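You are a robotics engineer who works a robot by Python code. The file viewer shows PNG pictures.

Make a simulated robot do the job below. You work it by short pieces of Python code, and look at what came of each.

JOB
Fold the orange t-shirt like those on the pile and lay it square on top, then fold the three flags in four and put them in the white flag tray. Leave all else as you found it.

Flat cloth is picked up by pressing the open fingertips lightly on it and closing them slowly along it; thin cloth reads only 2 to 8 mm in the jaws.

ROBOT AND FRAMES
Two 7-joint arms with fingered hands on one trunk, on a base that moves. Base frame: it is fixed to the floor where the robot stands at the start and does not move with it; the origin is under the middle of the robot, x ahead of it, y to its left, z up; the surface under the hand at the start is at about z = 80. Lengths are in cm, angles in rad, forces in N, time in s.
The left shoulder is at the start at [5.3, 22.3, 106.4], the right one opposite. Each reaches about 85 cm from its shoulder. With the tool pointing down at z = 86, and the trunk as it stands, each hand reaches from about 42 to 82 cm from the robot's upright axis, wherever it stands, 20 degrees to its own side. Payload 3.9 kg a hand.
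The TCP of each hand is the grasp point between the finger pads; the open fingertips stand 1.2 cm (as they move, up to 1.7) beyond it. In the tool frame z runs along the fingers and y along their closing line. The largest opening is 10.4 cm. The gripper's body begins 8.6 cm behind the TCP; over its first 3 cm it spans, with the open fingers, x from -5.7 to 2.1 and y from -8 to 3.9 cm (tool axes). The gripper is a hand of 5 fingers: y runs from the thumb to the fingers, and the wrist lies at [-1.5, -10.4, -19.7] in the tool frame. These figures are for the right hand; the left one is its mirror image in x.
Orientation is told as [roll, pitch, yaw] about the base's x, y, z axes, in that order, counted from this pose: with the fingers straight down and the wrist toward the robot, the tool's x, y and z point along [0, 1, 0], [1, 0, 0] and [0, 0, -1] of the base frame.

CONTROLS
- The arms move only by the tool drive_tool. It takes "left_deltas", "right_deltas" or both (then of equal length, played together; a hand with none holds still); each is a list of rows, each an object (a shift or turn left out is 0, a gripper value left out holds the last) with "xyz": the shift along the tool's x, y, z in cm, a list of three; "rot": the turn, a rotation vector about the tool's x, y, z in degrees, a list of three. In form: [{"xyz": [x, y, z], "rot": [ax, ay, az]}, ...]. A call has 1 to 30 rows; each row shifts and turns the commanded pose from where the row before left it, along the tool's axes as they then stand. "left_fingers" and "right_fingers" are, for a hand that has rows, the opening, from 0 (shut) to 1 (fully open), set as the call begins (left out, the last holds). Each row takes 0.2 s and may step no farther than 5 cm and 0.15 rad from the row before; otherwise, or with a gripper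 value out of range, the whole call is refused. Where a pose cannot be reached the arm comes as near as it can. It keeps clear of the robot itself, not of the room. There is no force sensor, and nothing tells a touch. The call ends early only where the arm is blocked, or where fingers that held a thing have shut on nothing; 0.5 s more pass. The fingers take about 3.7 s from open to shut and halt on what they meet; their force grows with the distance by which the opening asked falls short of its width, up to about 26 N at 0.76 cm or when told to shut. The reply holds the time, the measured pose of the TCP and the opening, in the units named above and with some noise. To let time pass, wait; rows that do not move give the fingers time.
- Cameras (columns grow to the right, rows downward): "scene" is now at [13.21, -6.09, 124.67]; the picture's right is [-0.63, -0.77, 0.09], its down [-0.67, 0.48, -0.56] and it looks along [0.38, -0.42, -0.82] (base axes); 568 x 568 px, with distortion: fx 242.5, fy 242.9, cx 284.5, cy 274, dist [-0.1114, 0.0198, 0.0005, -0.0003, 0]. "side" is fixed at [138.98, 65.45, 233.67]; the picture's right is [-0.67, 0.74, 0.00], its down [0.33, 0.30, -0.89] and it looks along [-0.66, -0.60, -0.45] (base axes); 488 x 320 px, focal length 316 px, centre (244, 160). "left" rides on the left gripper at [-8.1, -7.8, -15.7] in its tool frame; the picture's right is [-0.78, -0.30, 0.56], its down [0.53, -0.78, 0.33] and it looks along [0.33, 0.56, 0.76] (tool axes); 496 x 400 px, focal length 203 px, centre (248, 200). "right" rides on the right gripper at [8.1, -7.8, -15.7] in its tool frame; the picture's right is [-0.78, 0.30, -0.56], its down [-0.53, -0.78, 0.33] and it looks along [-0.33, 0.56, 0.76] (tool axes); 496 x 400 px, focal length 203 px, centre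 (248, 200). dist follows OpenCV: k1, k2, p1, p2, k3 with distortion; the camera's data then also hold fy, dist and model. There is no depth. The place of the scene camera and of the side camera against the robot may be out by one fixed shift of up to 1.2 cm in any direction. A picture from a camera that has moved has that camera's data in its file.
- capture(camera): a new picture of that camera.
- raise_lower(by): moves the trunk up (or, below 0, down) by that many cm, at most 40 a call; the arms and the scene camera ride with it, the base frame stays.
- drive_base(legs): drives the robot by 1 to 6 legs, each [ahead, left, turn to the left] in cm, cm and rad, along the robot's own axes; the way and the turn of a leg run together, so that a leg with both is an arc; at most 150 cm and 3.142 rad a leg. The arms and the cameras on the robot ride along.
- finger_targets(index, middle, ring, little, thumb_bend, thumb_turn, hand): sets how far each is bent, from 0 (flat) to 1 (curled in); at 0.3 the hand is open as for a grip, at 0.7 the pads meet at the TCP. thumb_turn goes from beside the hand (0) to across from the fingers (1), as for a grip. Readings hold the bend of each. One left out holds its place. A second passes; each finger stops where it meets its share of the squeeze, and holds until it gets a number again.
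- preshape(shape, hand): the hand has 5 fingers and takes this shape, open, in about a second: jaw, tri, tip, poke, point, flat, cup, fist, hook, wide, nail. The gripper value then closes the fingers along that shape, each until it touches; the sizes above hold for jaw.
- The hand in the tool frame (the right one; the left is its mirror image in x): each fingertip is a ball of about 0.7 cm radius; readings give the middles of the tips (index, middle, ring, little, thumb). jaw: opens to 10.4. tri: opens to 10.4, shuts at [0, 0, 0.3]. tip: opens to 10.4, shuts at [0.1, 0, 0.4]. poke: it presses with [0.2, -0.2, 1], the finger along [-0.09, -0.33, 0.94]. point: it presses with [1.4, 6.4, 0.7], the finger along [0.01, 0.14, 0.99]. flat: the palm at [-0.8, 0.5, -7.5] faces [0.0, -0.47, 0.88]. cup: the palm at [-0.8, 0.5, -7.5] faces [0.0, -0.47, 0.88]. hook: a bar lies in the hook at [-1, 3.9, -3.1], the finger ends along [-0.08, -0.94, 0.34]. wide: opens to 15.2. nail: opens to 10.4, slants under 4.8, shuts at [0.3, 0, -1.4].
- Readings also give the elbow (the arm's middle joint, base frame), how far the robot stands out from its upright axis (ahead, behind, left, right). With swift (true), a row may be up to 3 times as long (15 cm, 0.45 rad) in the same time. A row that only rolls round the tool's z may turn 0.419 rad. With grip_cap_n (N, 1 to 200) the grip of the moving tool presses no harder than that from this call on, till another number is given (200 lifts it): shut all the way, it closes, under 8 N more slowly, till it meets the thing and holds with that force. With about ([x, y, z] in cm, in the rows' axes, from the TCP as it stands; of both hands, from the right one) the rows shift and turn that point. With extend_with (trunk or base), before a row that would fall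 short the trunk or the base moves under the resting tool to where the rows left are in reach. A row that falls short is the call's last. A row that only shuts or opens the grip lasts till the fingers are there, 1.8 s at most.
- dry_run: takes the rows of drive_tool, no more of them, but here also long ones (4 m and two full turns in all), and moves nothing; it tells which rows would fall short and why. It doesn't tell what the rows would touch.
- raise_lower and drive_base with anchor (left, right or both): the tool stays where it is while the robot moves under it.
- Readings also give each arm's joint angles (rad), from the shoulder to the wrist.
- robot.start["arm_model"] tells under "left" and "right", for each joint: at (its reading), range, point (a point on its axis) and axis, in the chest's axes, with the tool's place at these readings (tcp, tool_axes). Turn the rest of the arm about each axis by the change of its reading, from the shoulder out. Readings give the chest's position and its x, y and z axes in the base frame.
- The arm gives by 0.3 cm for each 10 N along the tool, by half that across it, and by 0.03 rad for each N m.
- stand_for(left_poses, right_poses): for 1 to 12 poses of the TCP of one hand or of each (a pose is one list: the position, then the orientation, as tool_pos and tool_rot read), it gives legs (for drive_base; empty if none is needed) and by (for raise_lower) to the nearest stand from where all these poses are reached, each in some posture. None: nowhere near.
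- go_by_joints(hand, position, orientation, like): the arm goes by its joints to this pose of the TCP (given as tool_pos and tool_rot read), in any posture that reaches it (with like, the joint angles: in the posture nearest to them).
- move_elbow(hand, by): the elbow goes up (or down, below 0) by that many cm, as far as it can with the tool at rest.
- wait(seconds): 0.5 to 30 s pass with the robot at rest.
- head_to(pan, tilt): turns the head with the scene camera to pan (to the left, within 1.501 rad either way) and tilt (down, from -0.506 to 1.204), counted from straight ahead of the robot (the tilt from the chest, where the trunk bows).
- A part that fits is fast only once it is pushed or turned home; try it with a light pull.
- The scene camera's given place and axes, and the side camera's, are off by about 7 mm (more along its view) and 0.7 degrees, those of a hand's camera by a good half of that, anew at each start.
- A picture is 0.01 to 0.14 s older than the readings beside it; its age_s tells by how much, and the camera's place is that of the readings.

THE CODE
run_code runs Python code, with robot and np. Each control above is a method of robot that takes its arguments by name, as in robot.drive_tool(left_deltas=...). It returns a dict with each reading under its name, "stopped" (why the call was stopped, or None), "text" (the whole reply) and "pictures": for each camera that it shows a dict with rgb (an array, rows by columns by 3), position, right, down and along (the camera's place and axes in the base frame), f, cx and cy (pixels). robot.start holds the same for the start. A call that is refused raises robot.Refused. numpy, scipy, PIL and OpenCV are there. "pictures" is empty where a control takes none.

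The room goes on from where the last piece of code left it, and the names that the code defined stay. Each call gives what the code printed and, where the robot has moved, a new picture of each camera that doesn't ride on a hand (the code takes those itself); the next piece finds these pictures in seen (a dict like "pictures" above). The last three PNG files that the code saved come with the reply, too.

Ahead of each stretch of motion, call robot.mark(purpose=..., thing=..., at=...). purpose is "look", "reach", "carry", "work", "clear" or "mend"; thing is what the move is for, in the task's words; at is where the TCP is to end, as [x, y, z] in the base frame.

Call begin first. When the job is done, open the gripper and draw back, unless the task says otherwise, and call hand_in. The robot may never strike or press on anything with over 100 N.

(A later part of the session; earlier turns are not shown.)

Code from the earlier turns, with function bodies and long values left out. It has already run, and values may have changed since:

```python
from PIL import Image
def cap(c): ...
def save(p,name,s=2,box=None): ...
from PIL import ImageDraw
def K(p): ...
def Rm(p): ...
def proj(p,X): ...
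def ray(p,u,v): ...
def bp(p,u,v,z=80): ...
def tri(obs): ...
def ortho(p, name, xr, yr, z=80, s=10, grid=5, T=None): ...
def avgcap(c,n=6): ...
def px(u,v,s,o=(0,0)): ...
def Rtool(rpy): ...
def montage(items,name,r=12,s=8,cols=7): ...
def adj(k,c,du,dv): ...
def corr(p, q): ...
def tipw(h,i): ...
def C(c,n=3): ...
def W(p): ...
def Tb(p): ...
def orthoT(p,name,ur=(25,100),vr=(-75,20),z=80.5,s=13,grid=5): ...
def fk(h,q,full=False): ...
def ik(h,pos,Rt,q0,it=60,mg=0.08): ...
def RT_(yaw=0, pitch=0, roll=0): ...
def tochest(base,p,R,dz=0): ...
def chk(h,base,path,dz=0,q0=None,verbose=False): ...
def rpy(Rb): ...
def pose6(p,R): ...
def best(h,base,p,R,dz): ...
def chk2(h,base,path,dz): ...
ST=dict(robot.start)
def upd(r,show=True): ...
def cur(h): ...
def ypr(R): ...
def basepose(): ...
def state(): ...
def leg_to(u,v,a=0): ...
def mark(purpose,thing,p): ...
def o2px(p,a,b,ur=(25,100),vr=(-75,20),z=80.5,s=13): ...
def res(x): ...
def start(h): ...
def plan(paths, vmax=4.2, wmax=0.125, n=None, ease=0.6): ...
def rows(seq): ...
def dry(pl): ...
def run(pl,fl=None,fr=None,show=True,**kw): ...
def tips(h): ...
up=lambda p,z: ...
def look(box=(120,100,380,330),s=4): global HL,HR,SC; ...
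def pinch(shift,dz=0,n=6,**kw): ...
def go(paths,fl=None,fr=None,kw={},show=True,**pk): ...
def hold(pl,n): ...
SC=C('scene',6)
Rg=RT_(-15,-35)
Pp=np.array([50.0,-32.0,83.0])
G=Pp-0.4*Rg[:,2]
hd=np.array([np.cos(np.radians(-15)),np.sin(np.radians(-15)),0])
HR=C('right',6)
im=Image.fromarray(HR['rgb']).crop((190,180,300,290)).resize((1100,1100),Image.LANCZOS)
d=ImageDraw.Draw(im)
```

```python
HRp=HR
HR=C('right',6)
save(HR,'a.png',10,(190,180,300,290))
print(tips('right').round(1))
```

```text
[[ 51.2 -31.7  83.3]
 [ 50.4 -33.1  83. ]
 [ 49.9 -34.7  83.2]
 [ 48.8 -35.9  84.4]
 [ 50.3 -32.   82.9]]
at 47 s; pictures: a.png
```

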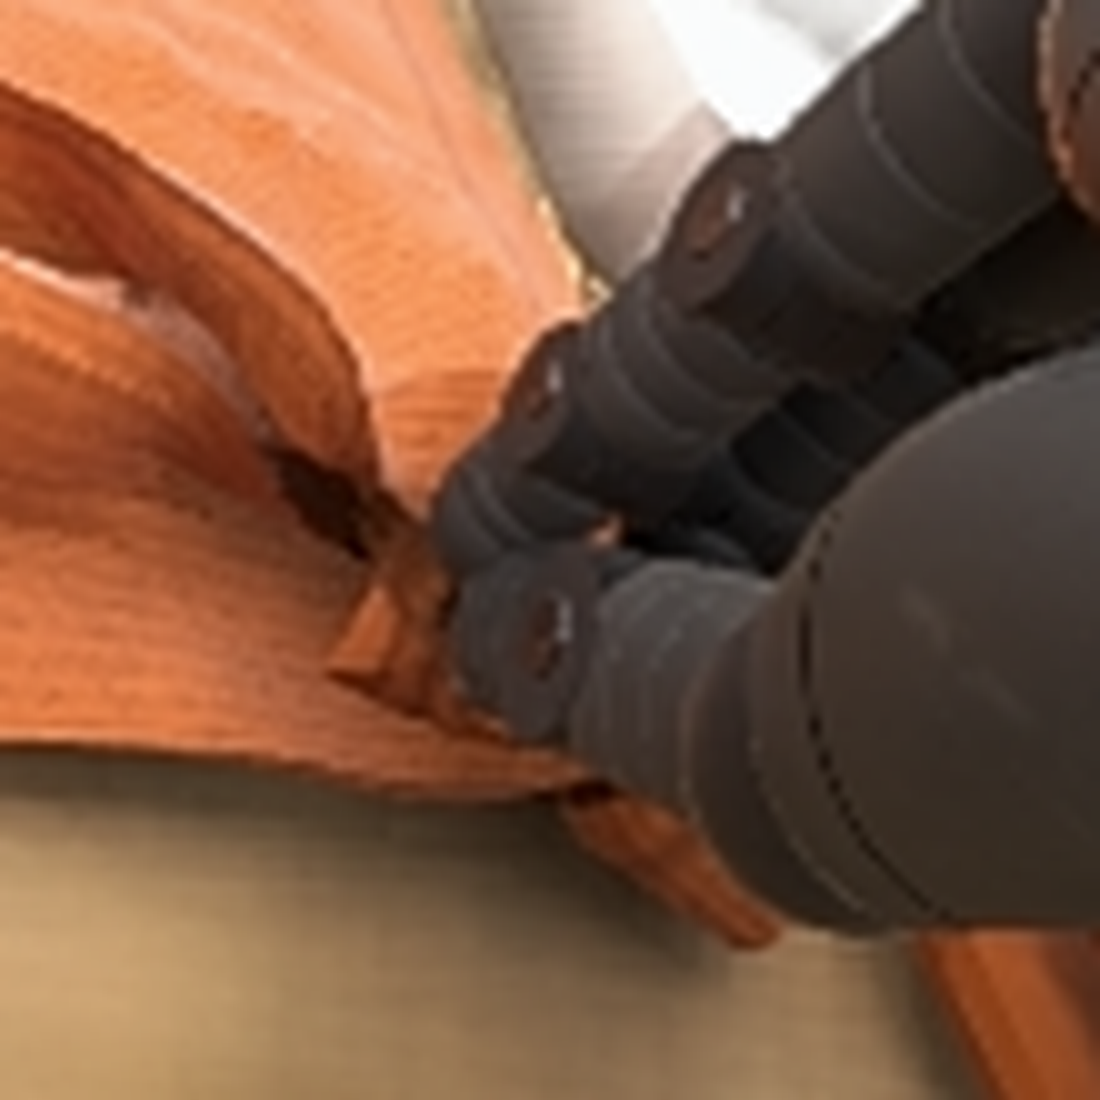

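```python
go({'right':[([50.3,-33,85.8],RT_(-12,-27))]},vmax=1.5)
look()
save(HR,'a.png',8,(170,170,310,320))
orthoT(SC,'c.png',(44,62),(-44,-18),z=82.5,s=36,grid=2)
```

```text
right err [0.05 0.03 0.04] rot err [0.  0.1 0.1]
left [67.02 -2.37 88.98] ypr [-12.1   9.9   0.1] open 4.13 q [ 1.35  0.6  -1.61  1.49  1.04 -1.05  0.83] elbow [ 41.  23. 116.]
right [ 50.35 -32.97  85.84] ypr [-11.9 -26.9   0. ] open 0.0 q [-0.12  0.43 -0.63  2.23 -0.66 -1.21  1.03] elbow [ 11. -51.  92.]
base [ 1.2191e+01 -1.6164e+01 -5.0000e-03] chest [  9.3 -16.2 122.4] bow -0.012 travel [-33.9, 5.3] t 47.4
at 48 s; pictures: scene, side, hands.png, a.png, c.png
```

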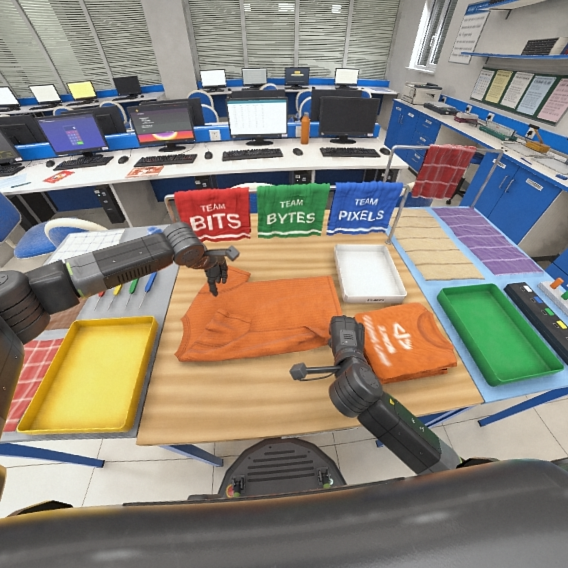

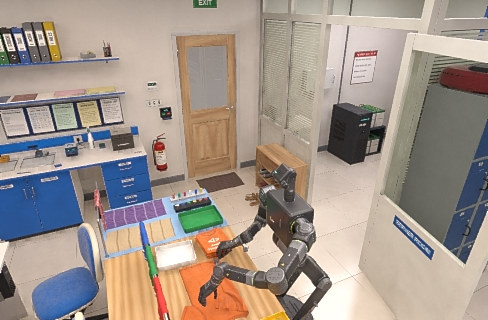

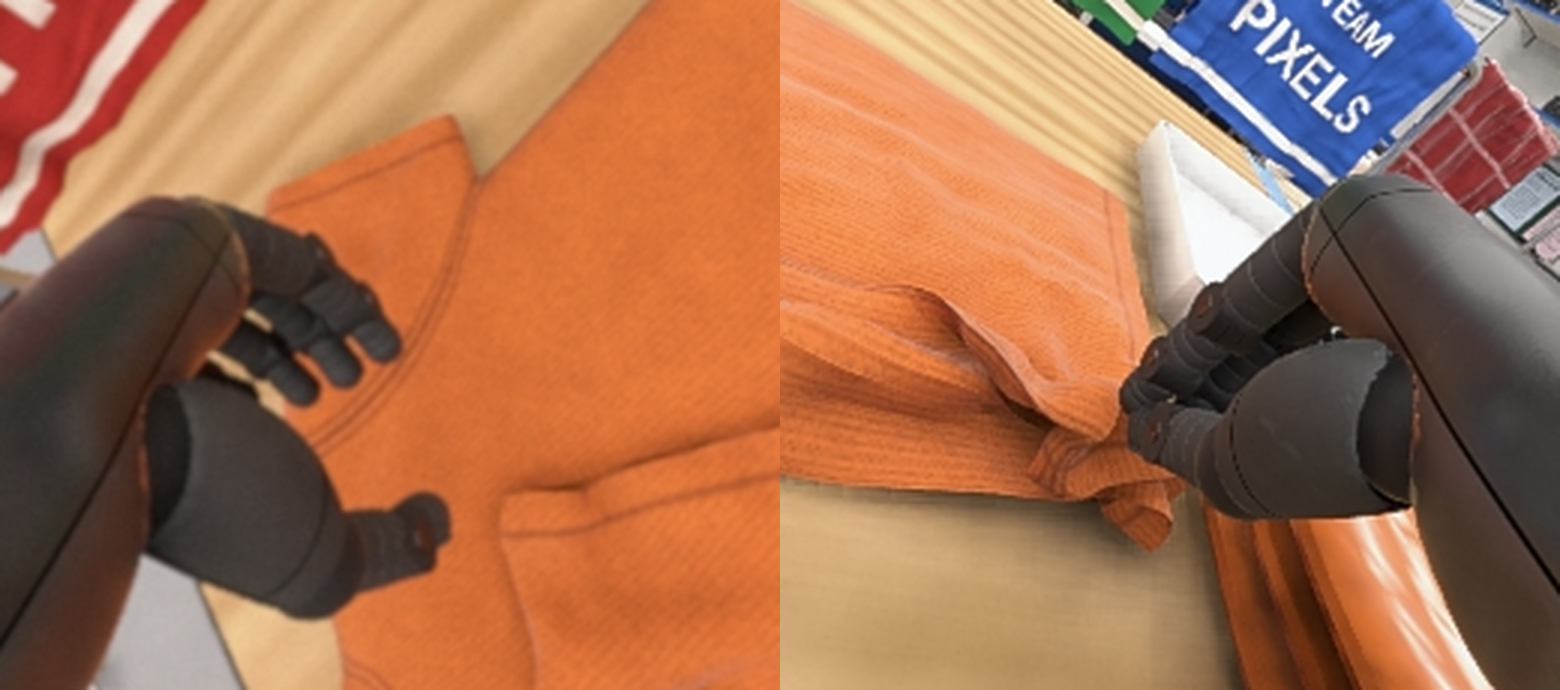

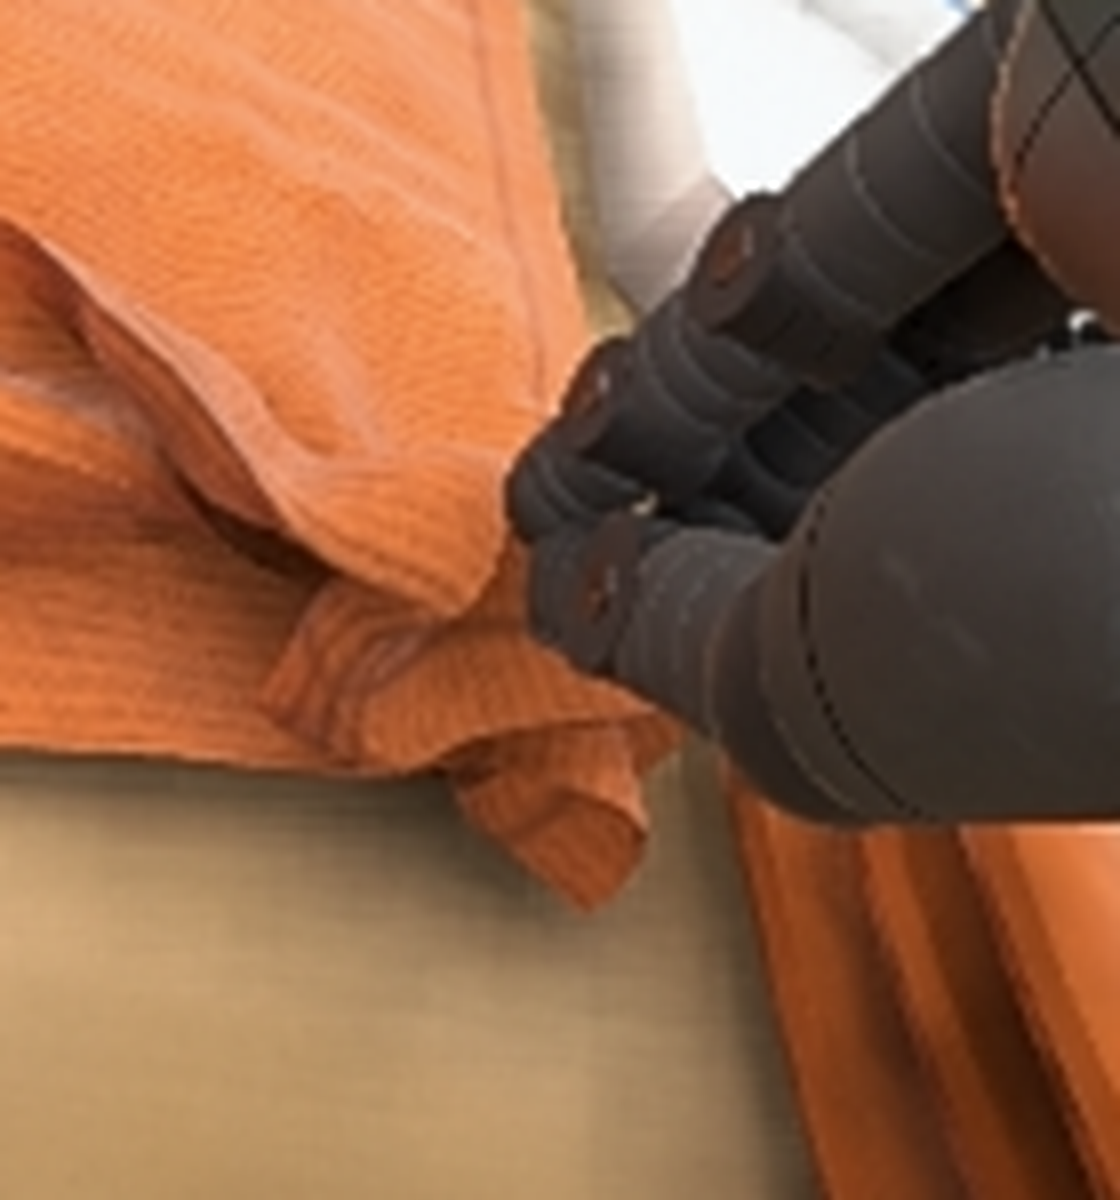

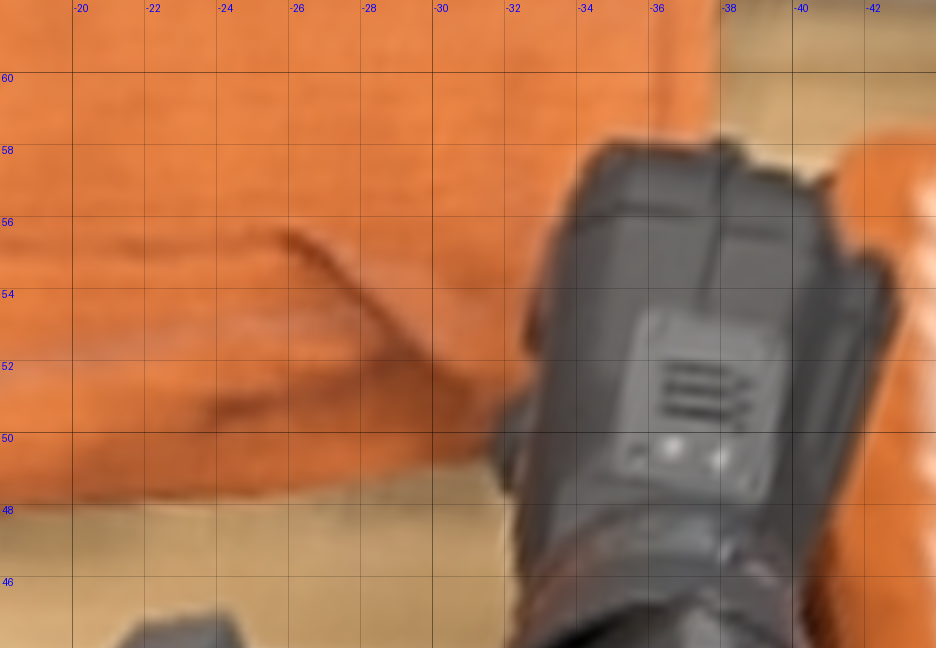

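```python
oS=lambda a,b:o2px(SC,a,b,(44,62),(-44,-18),82.5,36)
hR=lambda a,b:px(a,b,8,(170,170))
for nm,a,b in [('B loop',hR(450,615),oS(475,400)),('mid edge',hR(280,520),oS(400,345)),('A',hR(10,220),oS(290,235))]:
    X,e=tri([(HR,*a),(SC,*b)]); print(nm,Tb(X).round(1),e,[Tb(bp(HR,*a,z)).round(1)[:2] for z in (81.5,82.5,83.5)])
for nm,a in [('kink',hR(260,700)),('corner',hR(340,770)),('F2',hR(680,720)),('F1',hR(590,910)),('gap',hR(260,550)),('fold',hR(100,755))]:
    print(nm,[Tb(bp(HR,*a,z)).round(1)[:2] for z in (80.5,81.5,82.5)])
save(HR,'a.png',4.5,(40,120,330,330))
```

```text
B loop [ 49.1 -30.7  85.4] [0.31, 0.31] [array([ 52.5, -33.9]), array([ 51.6, -33.1]), array([ 50.6, -32.3])]
mid edge [ 51.  -29.2  84.2] [0.63, 0.63] [array([ 53.1, -31.2]), array([ 52.1, -30.6]), array([ 51.1, -30. ])]
A [ 55.3 -26.3  82.7] [0.29, 0.29] [array([ 56.7, -27. ]), array([ 55.4, -26.6]), array([ 54.2, -26.3])]
kink [array([ 51.1, -31.5]), array([ 50.2, -30.9]), array([ 49.4, -30.4])]
corner [array([ 50.4, -32.7]), array([ 49.6, -32. ]), array([ 48.8, -31.4])]
F2 [array([ 53. , -39.2]), array([ 52.1, -38.1]), array([ 51.2, -37. ])]
F1 [array([ 49.3, -36.6]), array([ 48.6, -35.7]), array([ 47.9, -34.8])]
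gap [array([ 53.5, -31.5]), array([ 52.5, -30.9]), array([ 51.5, -30.3])]
fold [array([ 49.7, -29.5]), array([ 49., -29.]), array([ 48.2, -28.6])]
at 48 s; pictures: a.png
```

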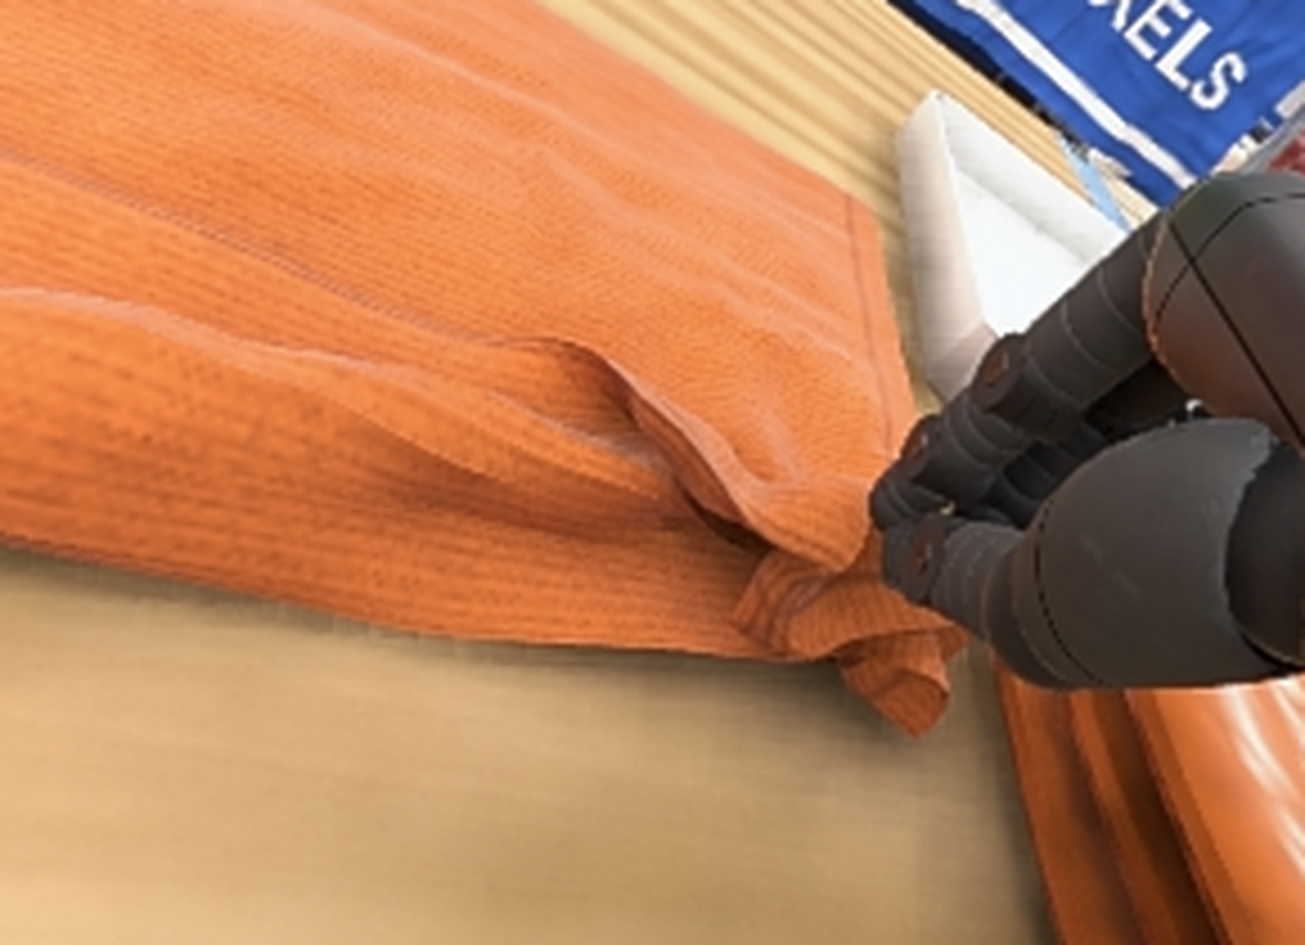

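```python
Rg=RT_(-22,-38); tho=np.array([0,-3.25,0.3])
def th(p,R=None):
    R=Rg if R is None else R
    return (np.array(p,float)-R@tho,R)
mark('mend','orange t-shirt',th([56,-33.3,83.1])[0])
go({'right':[th([47.8,-28.3,83.8]),th([49.3,-28.6,82.8]),th([52.8,-30.7,82.8]),th([56,-33.3,83.1])]},fr=0.48,vmax=1.3)
print(tips('right').round(1))
look()
save(HR,'a.png',4.5,(60,140,350,380))
orthoT(SC,'c.png',(44,66),(-44,-18),z=82,s=36,grid=2)
```

```text
right err [ 0.06  0.02 -0.06] rot err [-0.1  0.2  0.2]
left [67.04 -2.35 88.97] ypr [-12.1   9.9   0.1] open 4.13 q [ 1.35  0.6  -1.61  1.49  1.04 -1.05  0.83] elbow [ 41.  23. 116.]
right [ 58.26 -34.17  85.28] ypr [-21.7 -37.9  -0.2] open 4.94 q [ 0.02  0.28 -0.62  1.92 -0.95 -1.14  1.23] elbow [ 15. -46.  91.]
base [ 1.2191e+01 -1.6164e+01 -5.0000e-03] chest [  9.4 -16.2 122.4] bow -0.0122 travel [-33.9, 5.3] t 50.6
[[ 61.1 -34.7  86.9]
 [ 60.4 -36.2  86.9]
 [ 59.7 -37.7  87.3]
 [ 58.5 -38.9  88.4]
 [ 56.  -33.3  83.1]]
at 51 s; pictures: scene, side, hands.png, a.png, c.png
```

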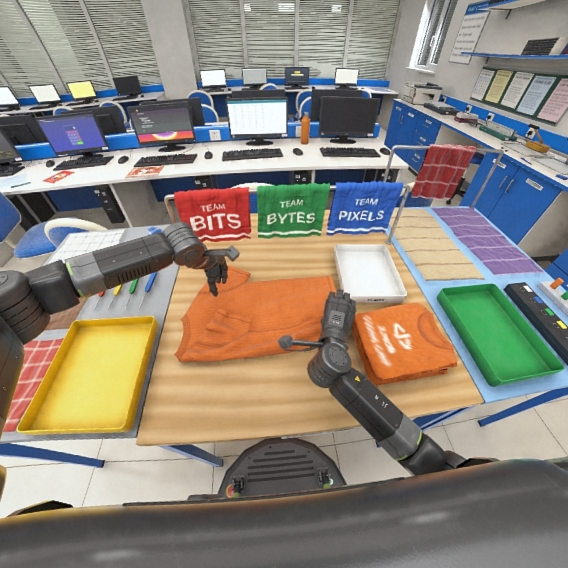

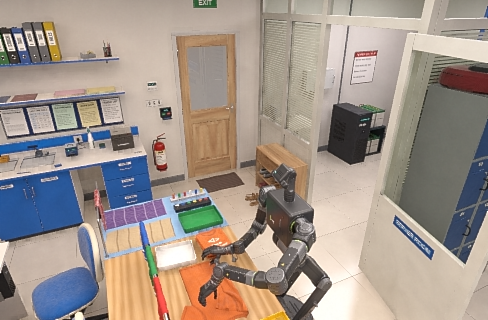

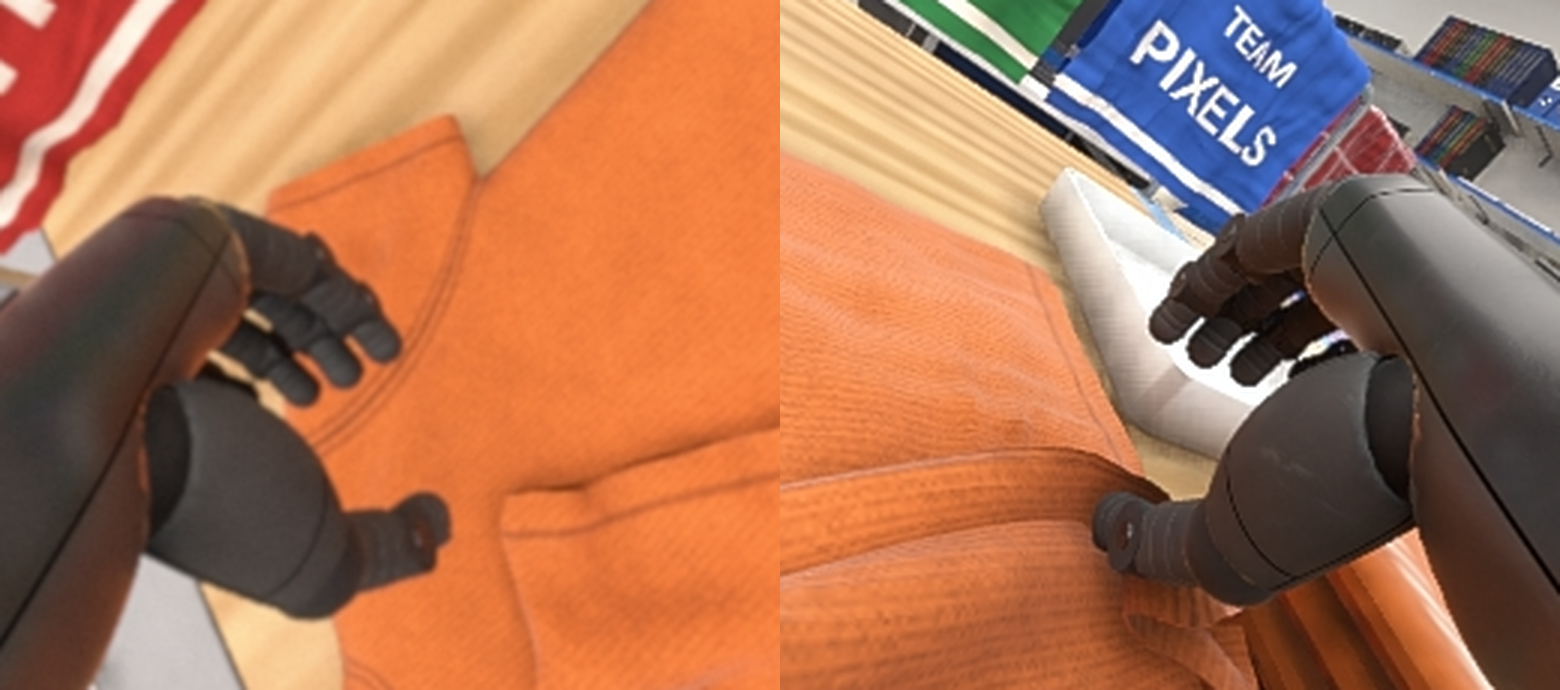

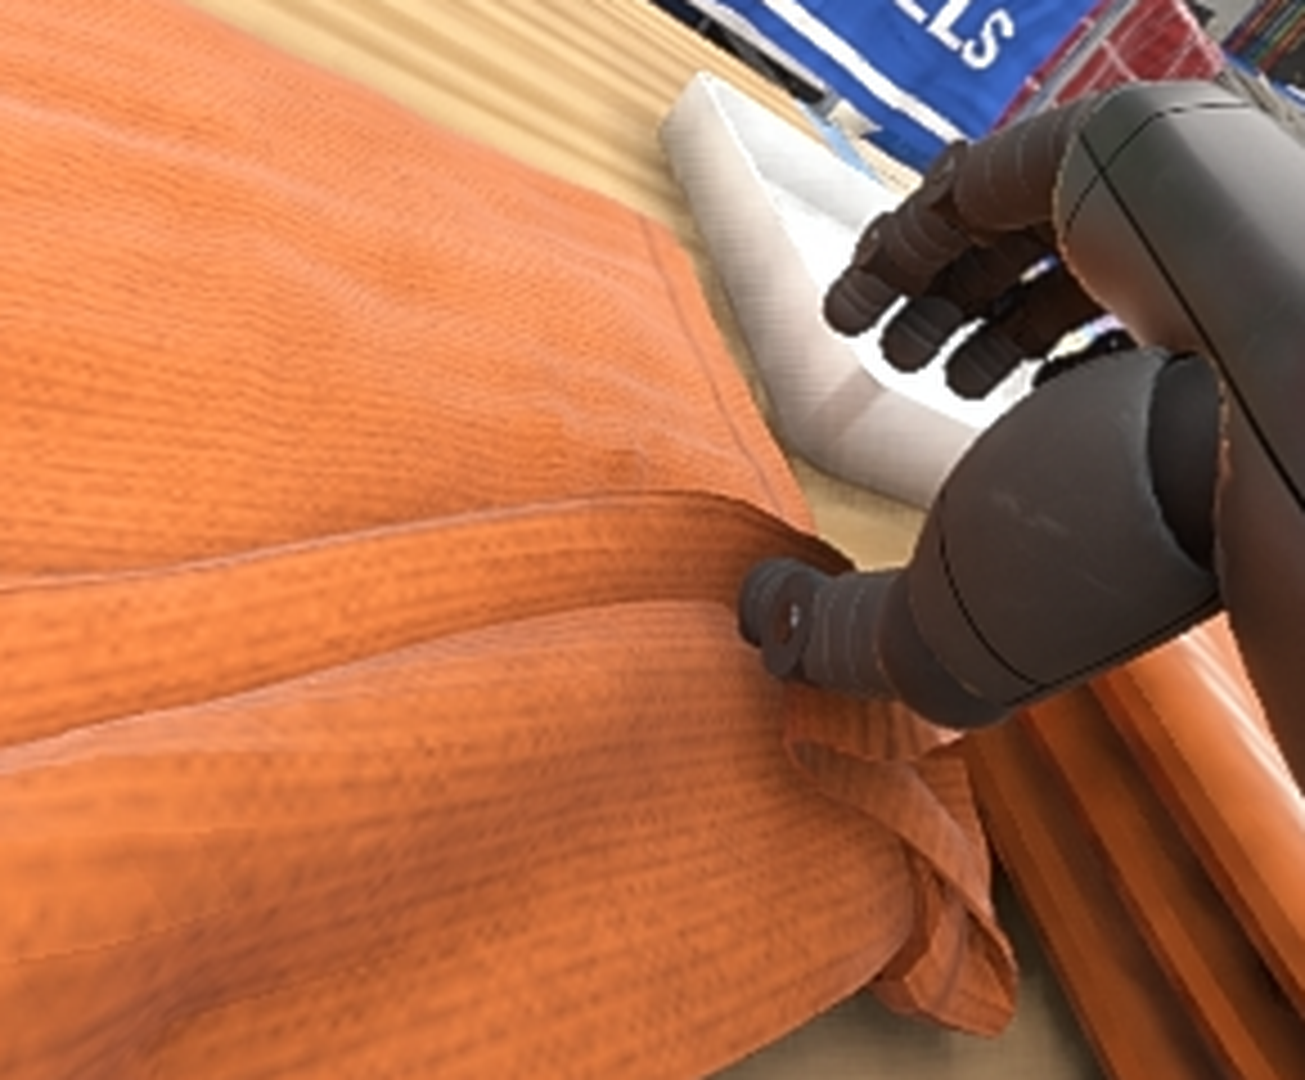

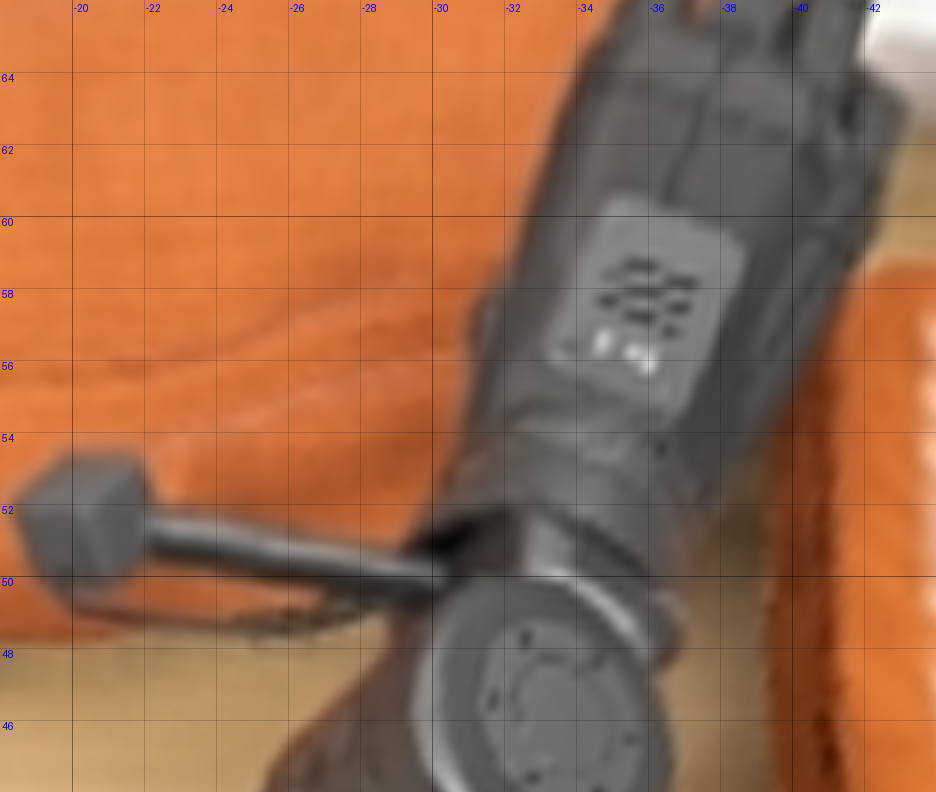

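```python
mark('mend','orange t-shirt',th([60,-38.5,86])[0])
go({'right':[th([57.7,-36,83.0]),th([59.6,-38.6,83.1]),th([61,-39,84.5]),([66,-36,90],RT_(-15,-20))]},vmax=1.5)
look((60,40,440,400),2.5)
save(HR,'a.png',4,(20,120,330,400))
orthoT(SC,'c.png')
```

```text
right err [ 0.09  0.02 -0.02] rot err [-0.3 -0.  -0.1]
left [67.06 -2.37 88.96] ypr [-12.1  10.    0.1] open 4.13 q [ 1.35  0.6  -1.61  1.5   1.04 -1.05  0.83] elbow [ 41.  23. 116.]
right [ 66.09 -35.98  89.98] ypr [-15.  -20.1  -0.3] open 4.94 q [ 0.39  0.35 -0.52  1.87 -0.22 -1.32  0.83] elbow [ 26. -49.  94.]
base [ 1.2191e+01 -1.6164e+01 -5.0000e-03] chest [  9.5 -16.2 122.4] bow -0.0129 travel [-33.9, 5.3] t 53.3
at 53 s; pictures: scene, side, hands.png, a.png, c.png
```

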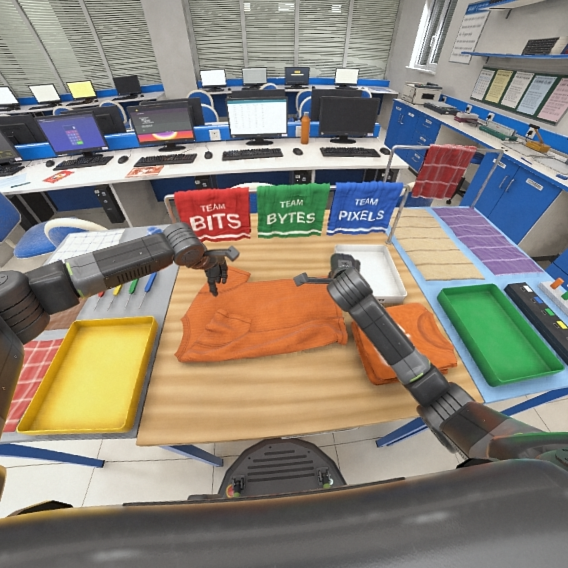

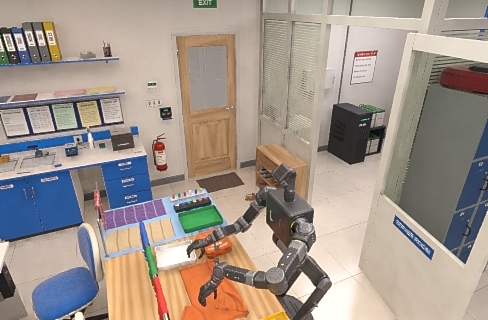

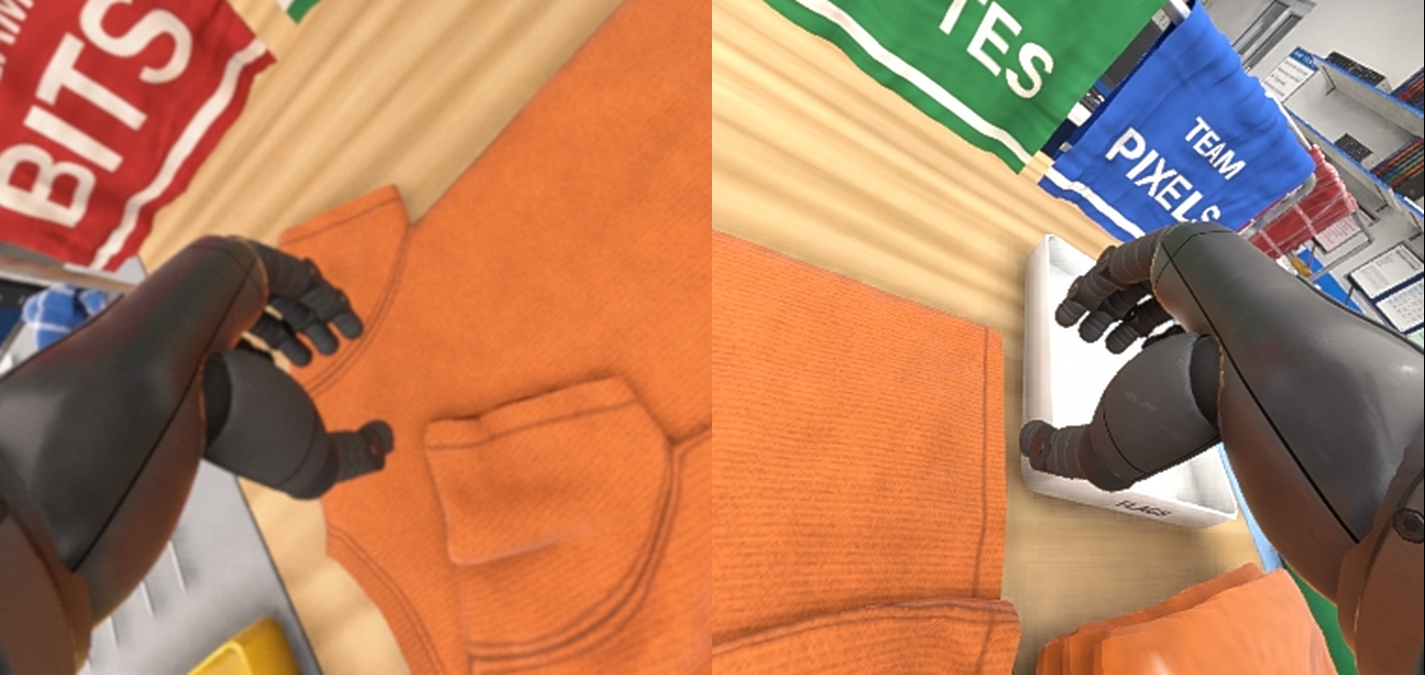

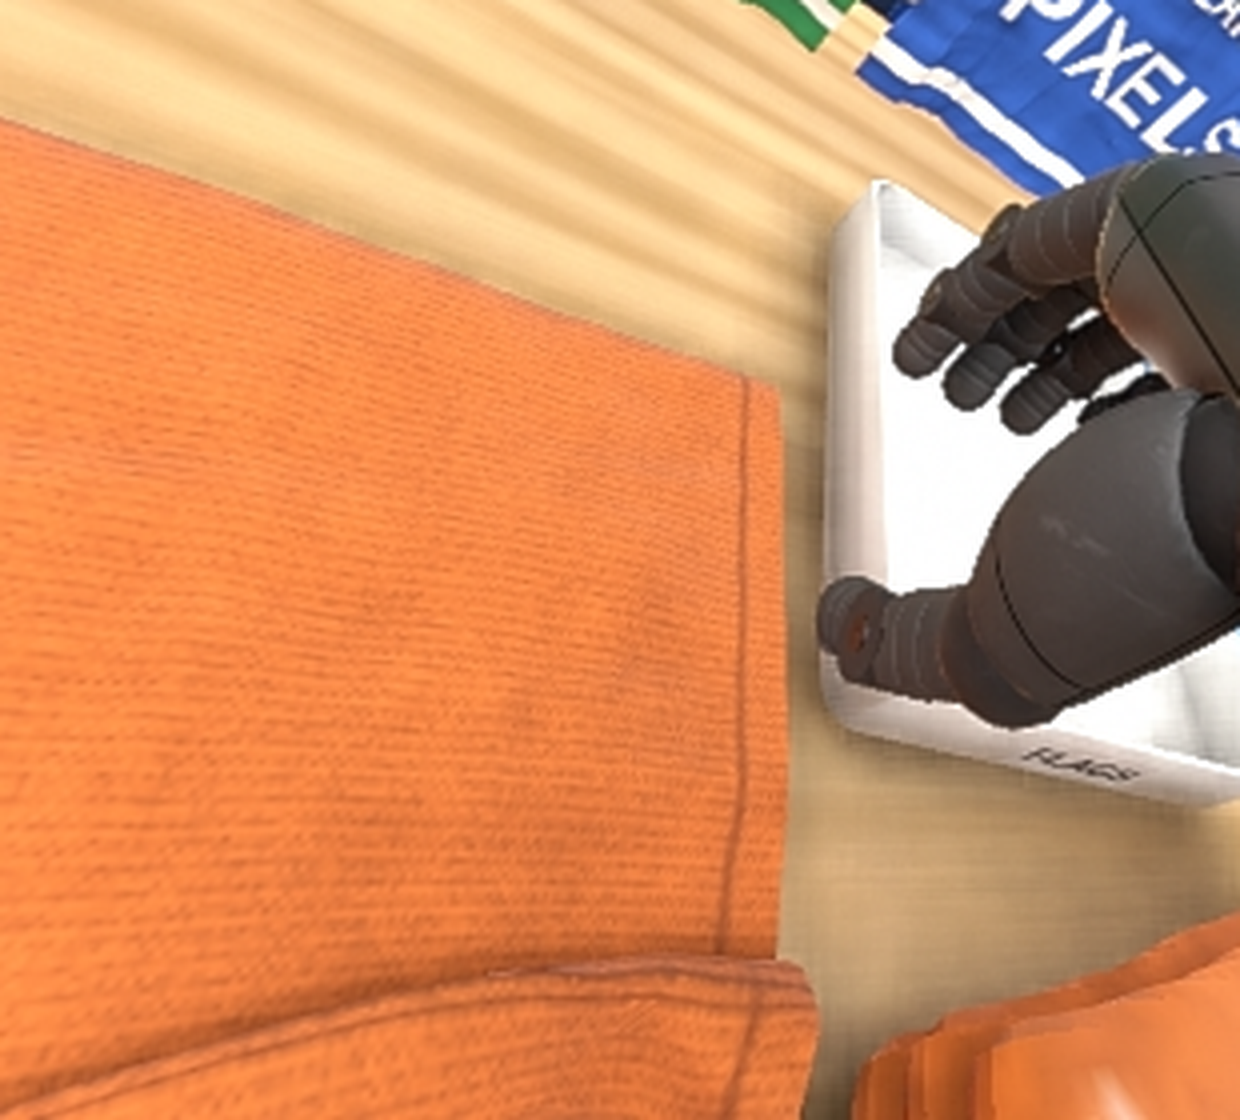

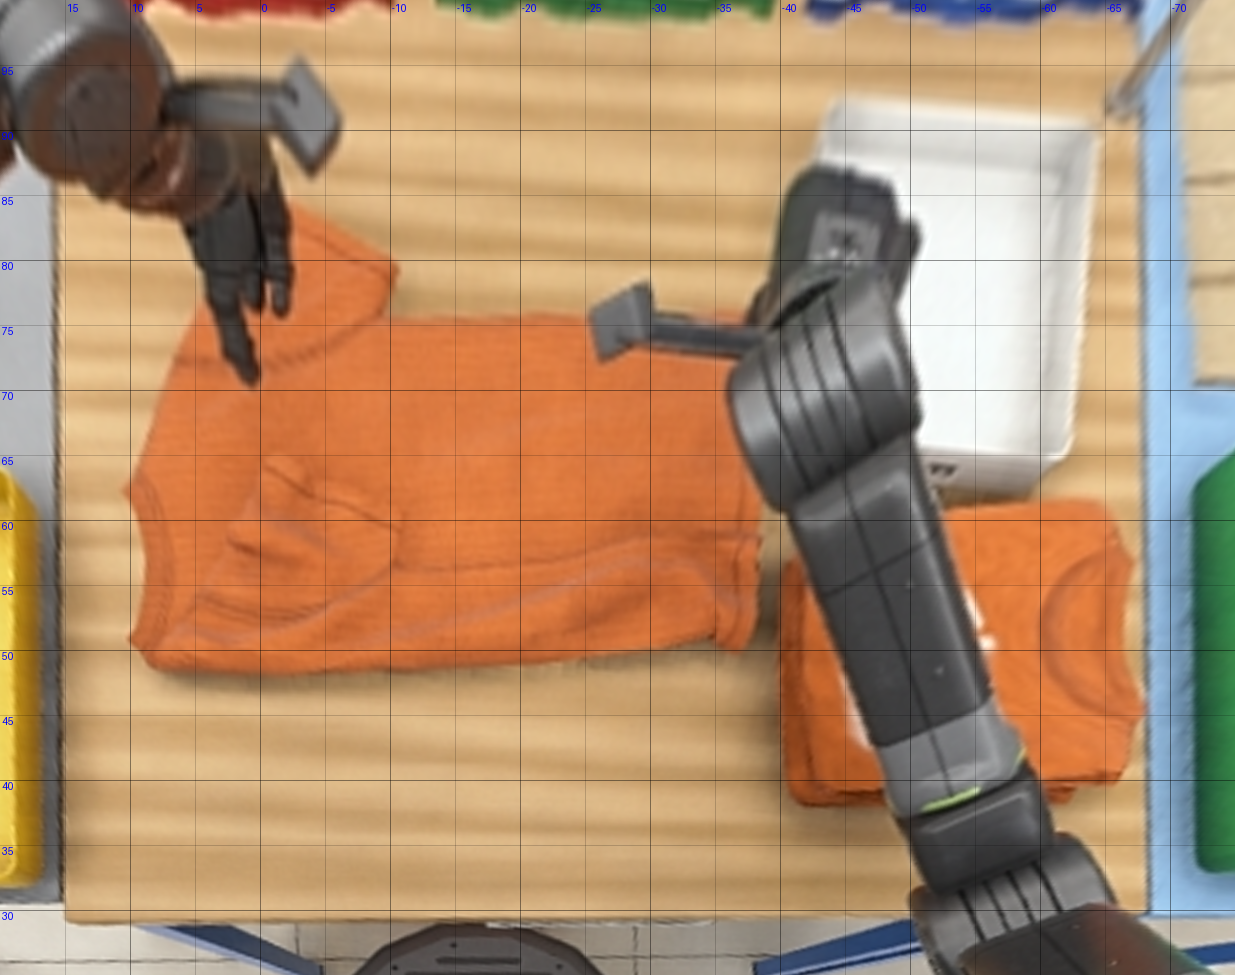

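```python
print('far hem corner',Tb(bp(HR,*px(780,388,4,(20,120)),80.5)).round(1),'edge',Tb(bp(HR,*px(500,285,4,(20,120)),80.5)).round(1))
print('cuff',Tb(bp(HL,*px(396,184,1.875,(60,40)),80.5)).round(1),Tb(bp(HL,*px(282,233,1.875,(60,40)),80.5)).round(1))
GL=np.array([80.2,-2.5,0]); GR=np.array([72.5,-34.4,0])
mark('reach','orange t-shirt',up(GL,81.3))
go({'left':[([78.5,-2.5,85.5],RT_(-23,1)),(up(GL,82.6),RT_(-25)),(up(GL,81.15),RT_(-25))],'right':[([71.5,-34.6,85.5],RT_(-2,-3)),(up(GR,82.6),RT_(0)),(up(GR,81.15),RT_(0))]},0.37,0.37,vmax=2.0,ease=0.9,kw=dict(grip_cap_n=8))
look()
```

```text
far hem corner [ 76.  -38.8  80.5] edge [ 76.  -28.3  80.5]
cuff [ 79.2 -10.8  80.5] [85.  -0.9 80.5]
left err [ 0.12 -0.03  0.19] rot err [ 0.1 -0.2  0.1]
right err [0.08 0.08 0.18] rot err [ 0.1 -0.2  0.1]
left [80.32 -2.53 81.34] ypr [-24.9  -0.1   0.1] open 4.0 q [ 1.19  0.22 -1.41  0.54  1.4  -0.64 -0.16] elbow [ 43.  11. 110.]
right [ 72.58 -34.32  81.33] ypr [ 0.1 -0.2  0.1] open 3.86 q [ 0.66  0.27 -0.53  1.26  0.26 -1.13  0.43] elbow [ 34. -46.  98.]
base [ 1.2191e+01 -1.6164e+01 -5.0000e-03] chest [  9.4 -16.2 122.5] bow -0.0124 travel [-33.9, 5.3] t 56.0
at 56 s; pictures: scene, side, hands.png
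```

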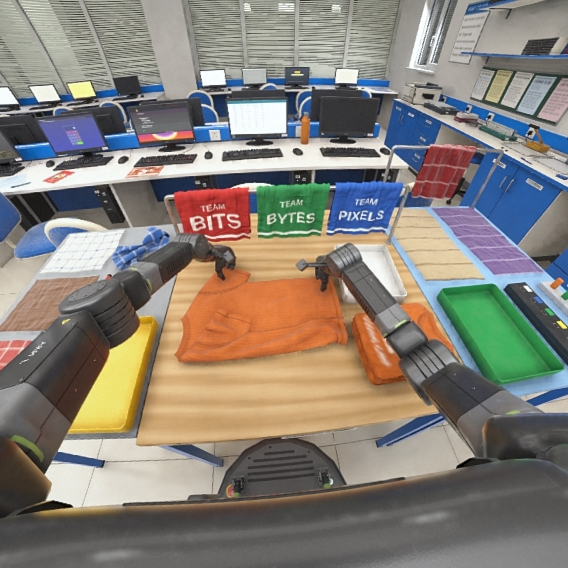

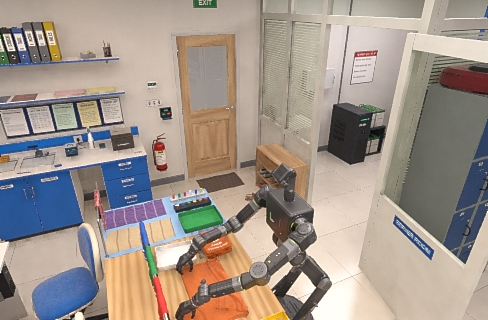

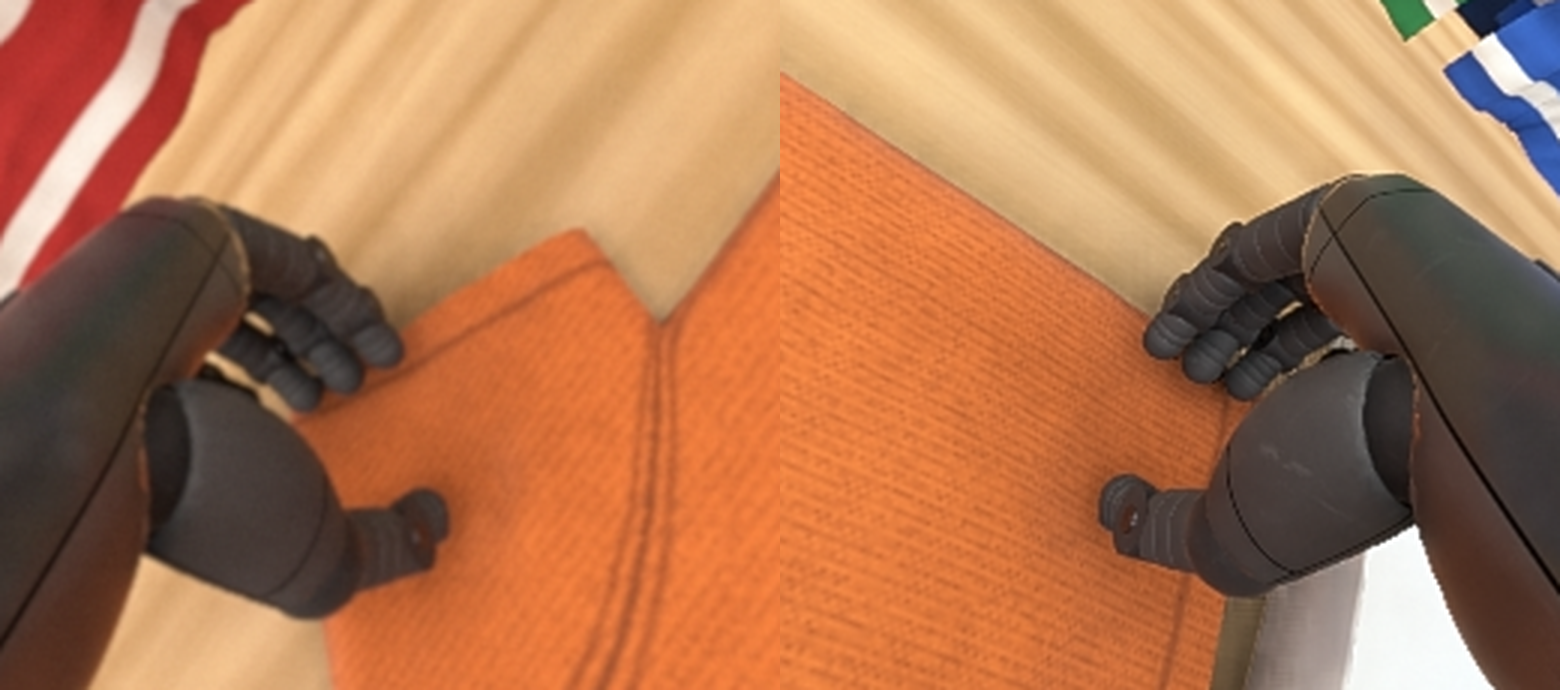

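```python
mark('work','orange t-shirt',up(GL,81.3))
pinch({'left':-1.6,'right':-1.6},dz=0.0,n=7,grip_cap_n=8)
for h in['left','right']: print(ST[h+'_fingertips'])
look()
```

```text
left err [ 0.15 -0.07  0.29] rot err [-0.  -0.3 -0. ]
right err [0.19 0.14 0.34] rot err [ 0.2 -0.4  0.1]
left [78.9  -1.89 81.44] ypr [-25.   -0.3   0.1] open 0.0 q [ 1.2   0.31 -1.49  0.72  1.36 -0.62 -0.01] elbow [ 43.  14. 111.]
right [ 71.09 -34.26  81.49] ypr [ 0.1 -0.4  0.2] open 0.0 q [ 0.62  0.29 -0.52  1.34  0.25 -1.16  0.45] elbow [ 33. -47.  97.]
base [ 1.2191e+01 -1.6164e+01 -5.0000e-03] chest [  9.4 -16.2 122.4] bow -0.0122 travel [-33.9, 5.3] t 57.9
[[-0.56, 0.73, 0.43], [1.03, 0.58, 0.3], [2.84, -0.01, -0.03], [4.32, 0.18, -1.2], [0.01, -0.99, 0.29]]
[[0.67, 0.46, 0.43], [-1.22, 0.56, 0.52], [-2.82, -0.06, 0.16], [-4.31, 0.2, -1.23], [0.0, -1.01, 0.42]]
at 58 s; pictures: scene, side, hands.png
```

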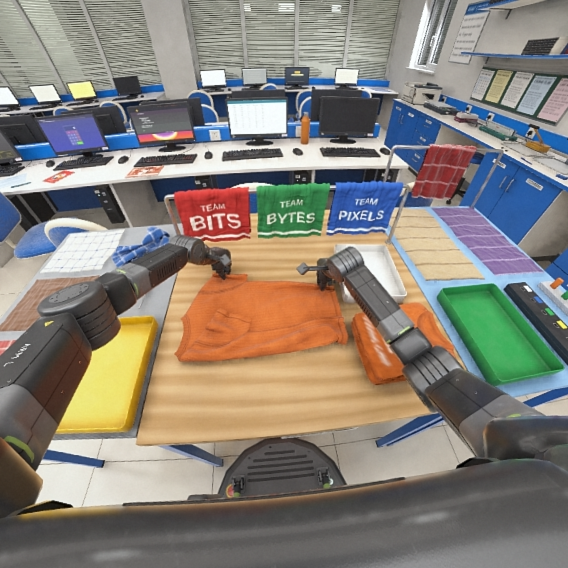

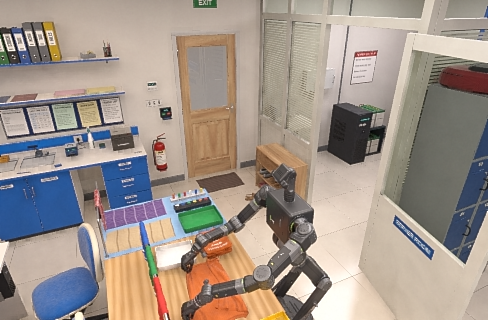

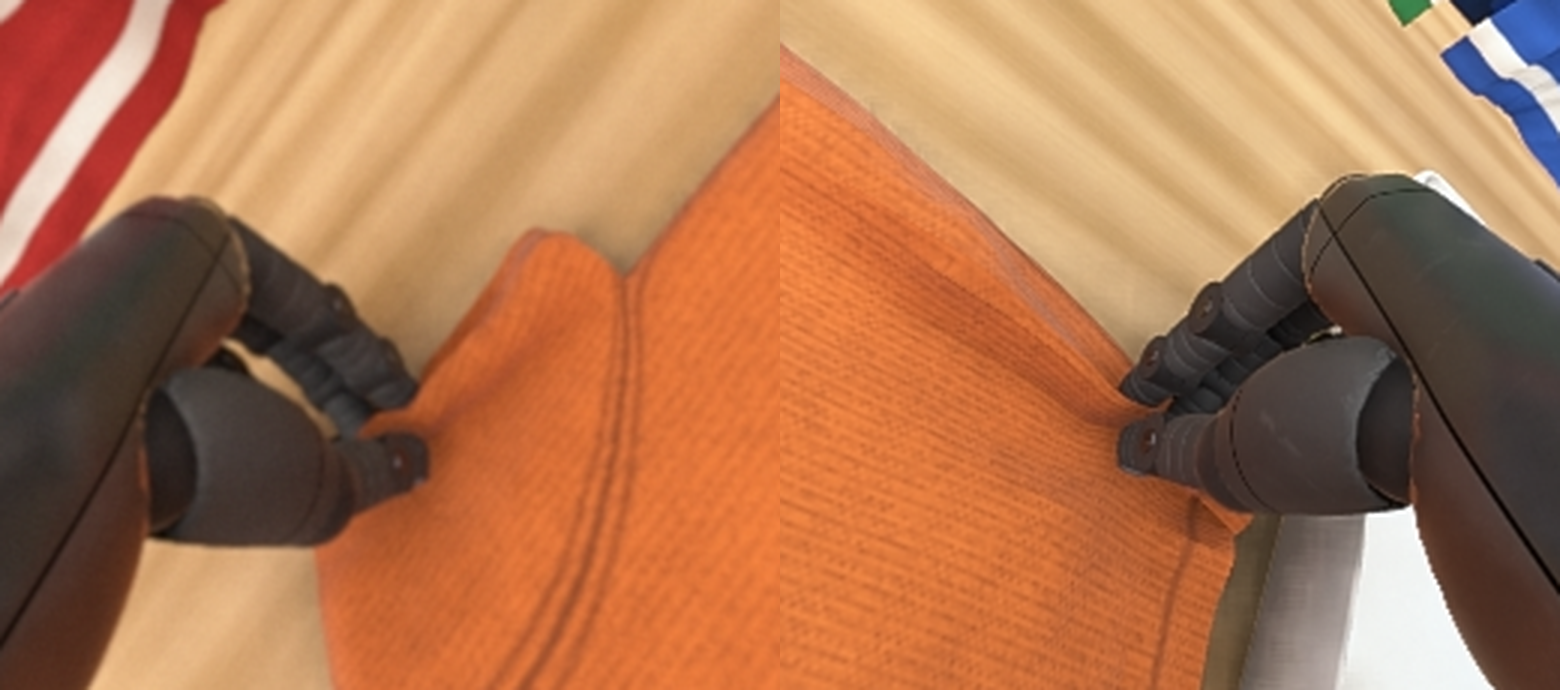

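```python
mark('work','orange t-shirt',[56,-2.3,84.5])
go({'left':[([74.5,-1.9,88],RT_(-17,-7)),([67.5,-2,92.8],RT_(-7,-15))],'right':[([70.3,-34.3,83.2],RT_(0,-9)),([68.8,-34.3,84.6],RT_(0,-20))]},vmax=2.2)
look((60,40,440,360),2.7)
orthoT(SC,'a.png')
```

```text
left err [-0.06 -0.04  0.03] rot err [-0.3  0.  -0.2]
right err [0.07 0.03 0.01] rot err [-0.2  0.1  0.2]
left [67.44 -2.04 92.83] ypr [ -7.2 -15.   -0.3] open 0.0 q [ 1.16  0.76 -1.45  1.84  0.39 -1.03  1.23] elbow [ 37.  27. 112.]
right [ 68.87 -34.27  84.61] ypr [  0.3 -19.9  -0.2] open 0.0 q [ 0.38  0.37 -0.51  1.67 -0.03 -0.95  0.63] elbow [ 26. -50.  94.]
base [ 1.2191e+01 -1.6164e+01 -5.0000e-03] chest [  9.4 -16.2 122.5] bow -0.0125 travel [-33.9, 5.3] t 61.2
at 61 s; pictures: scene, side, hands.png, a.png
```

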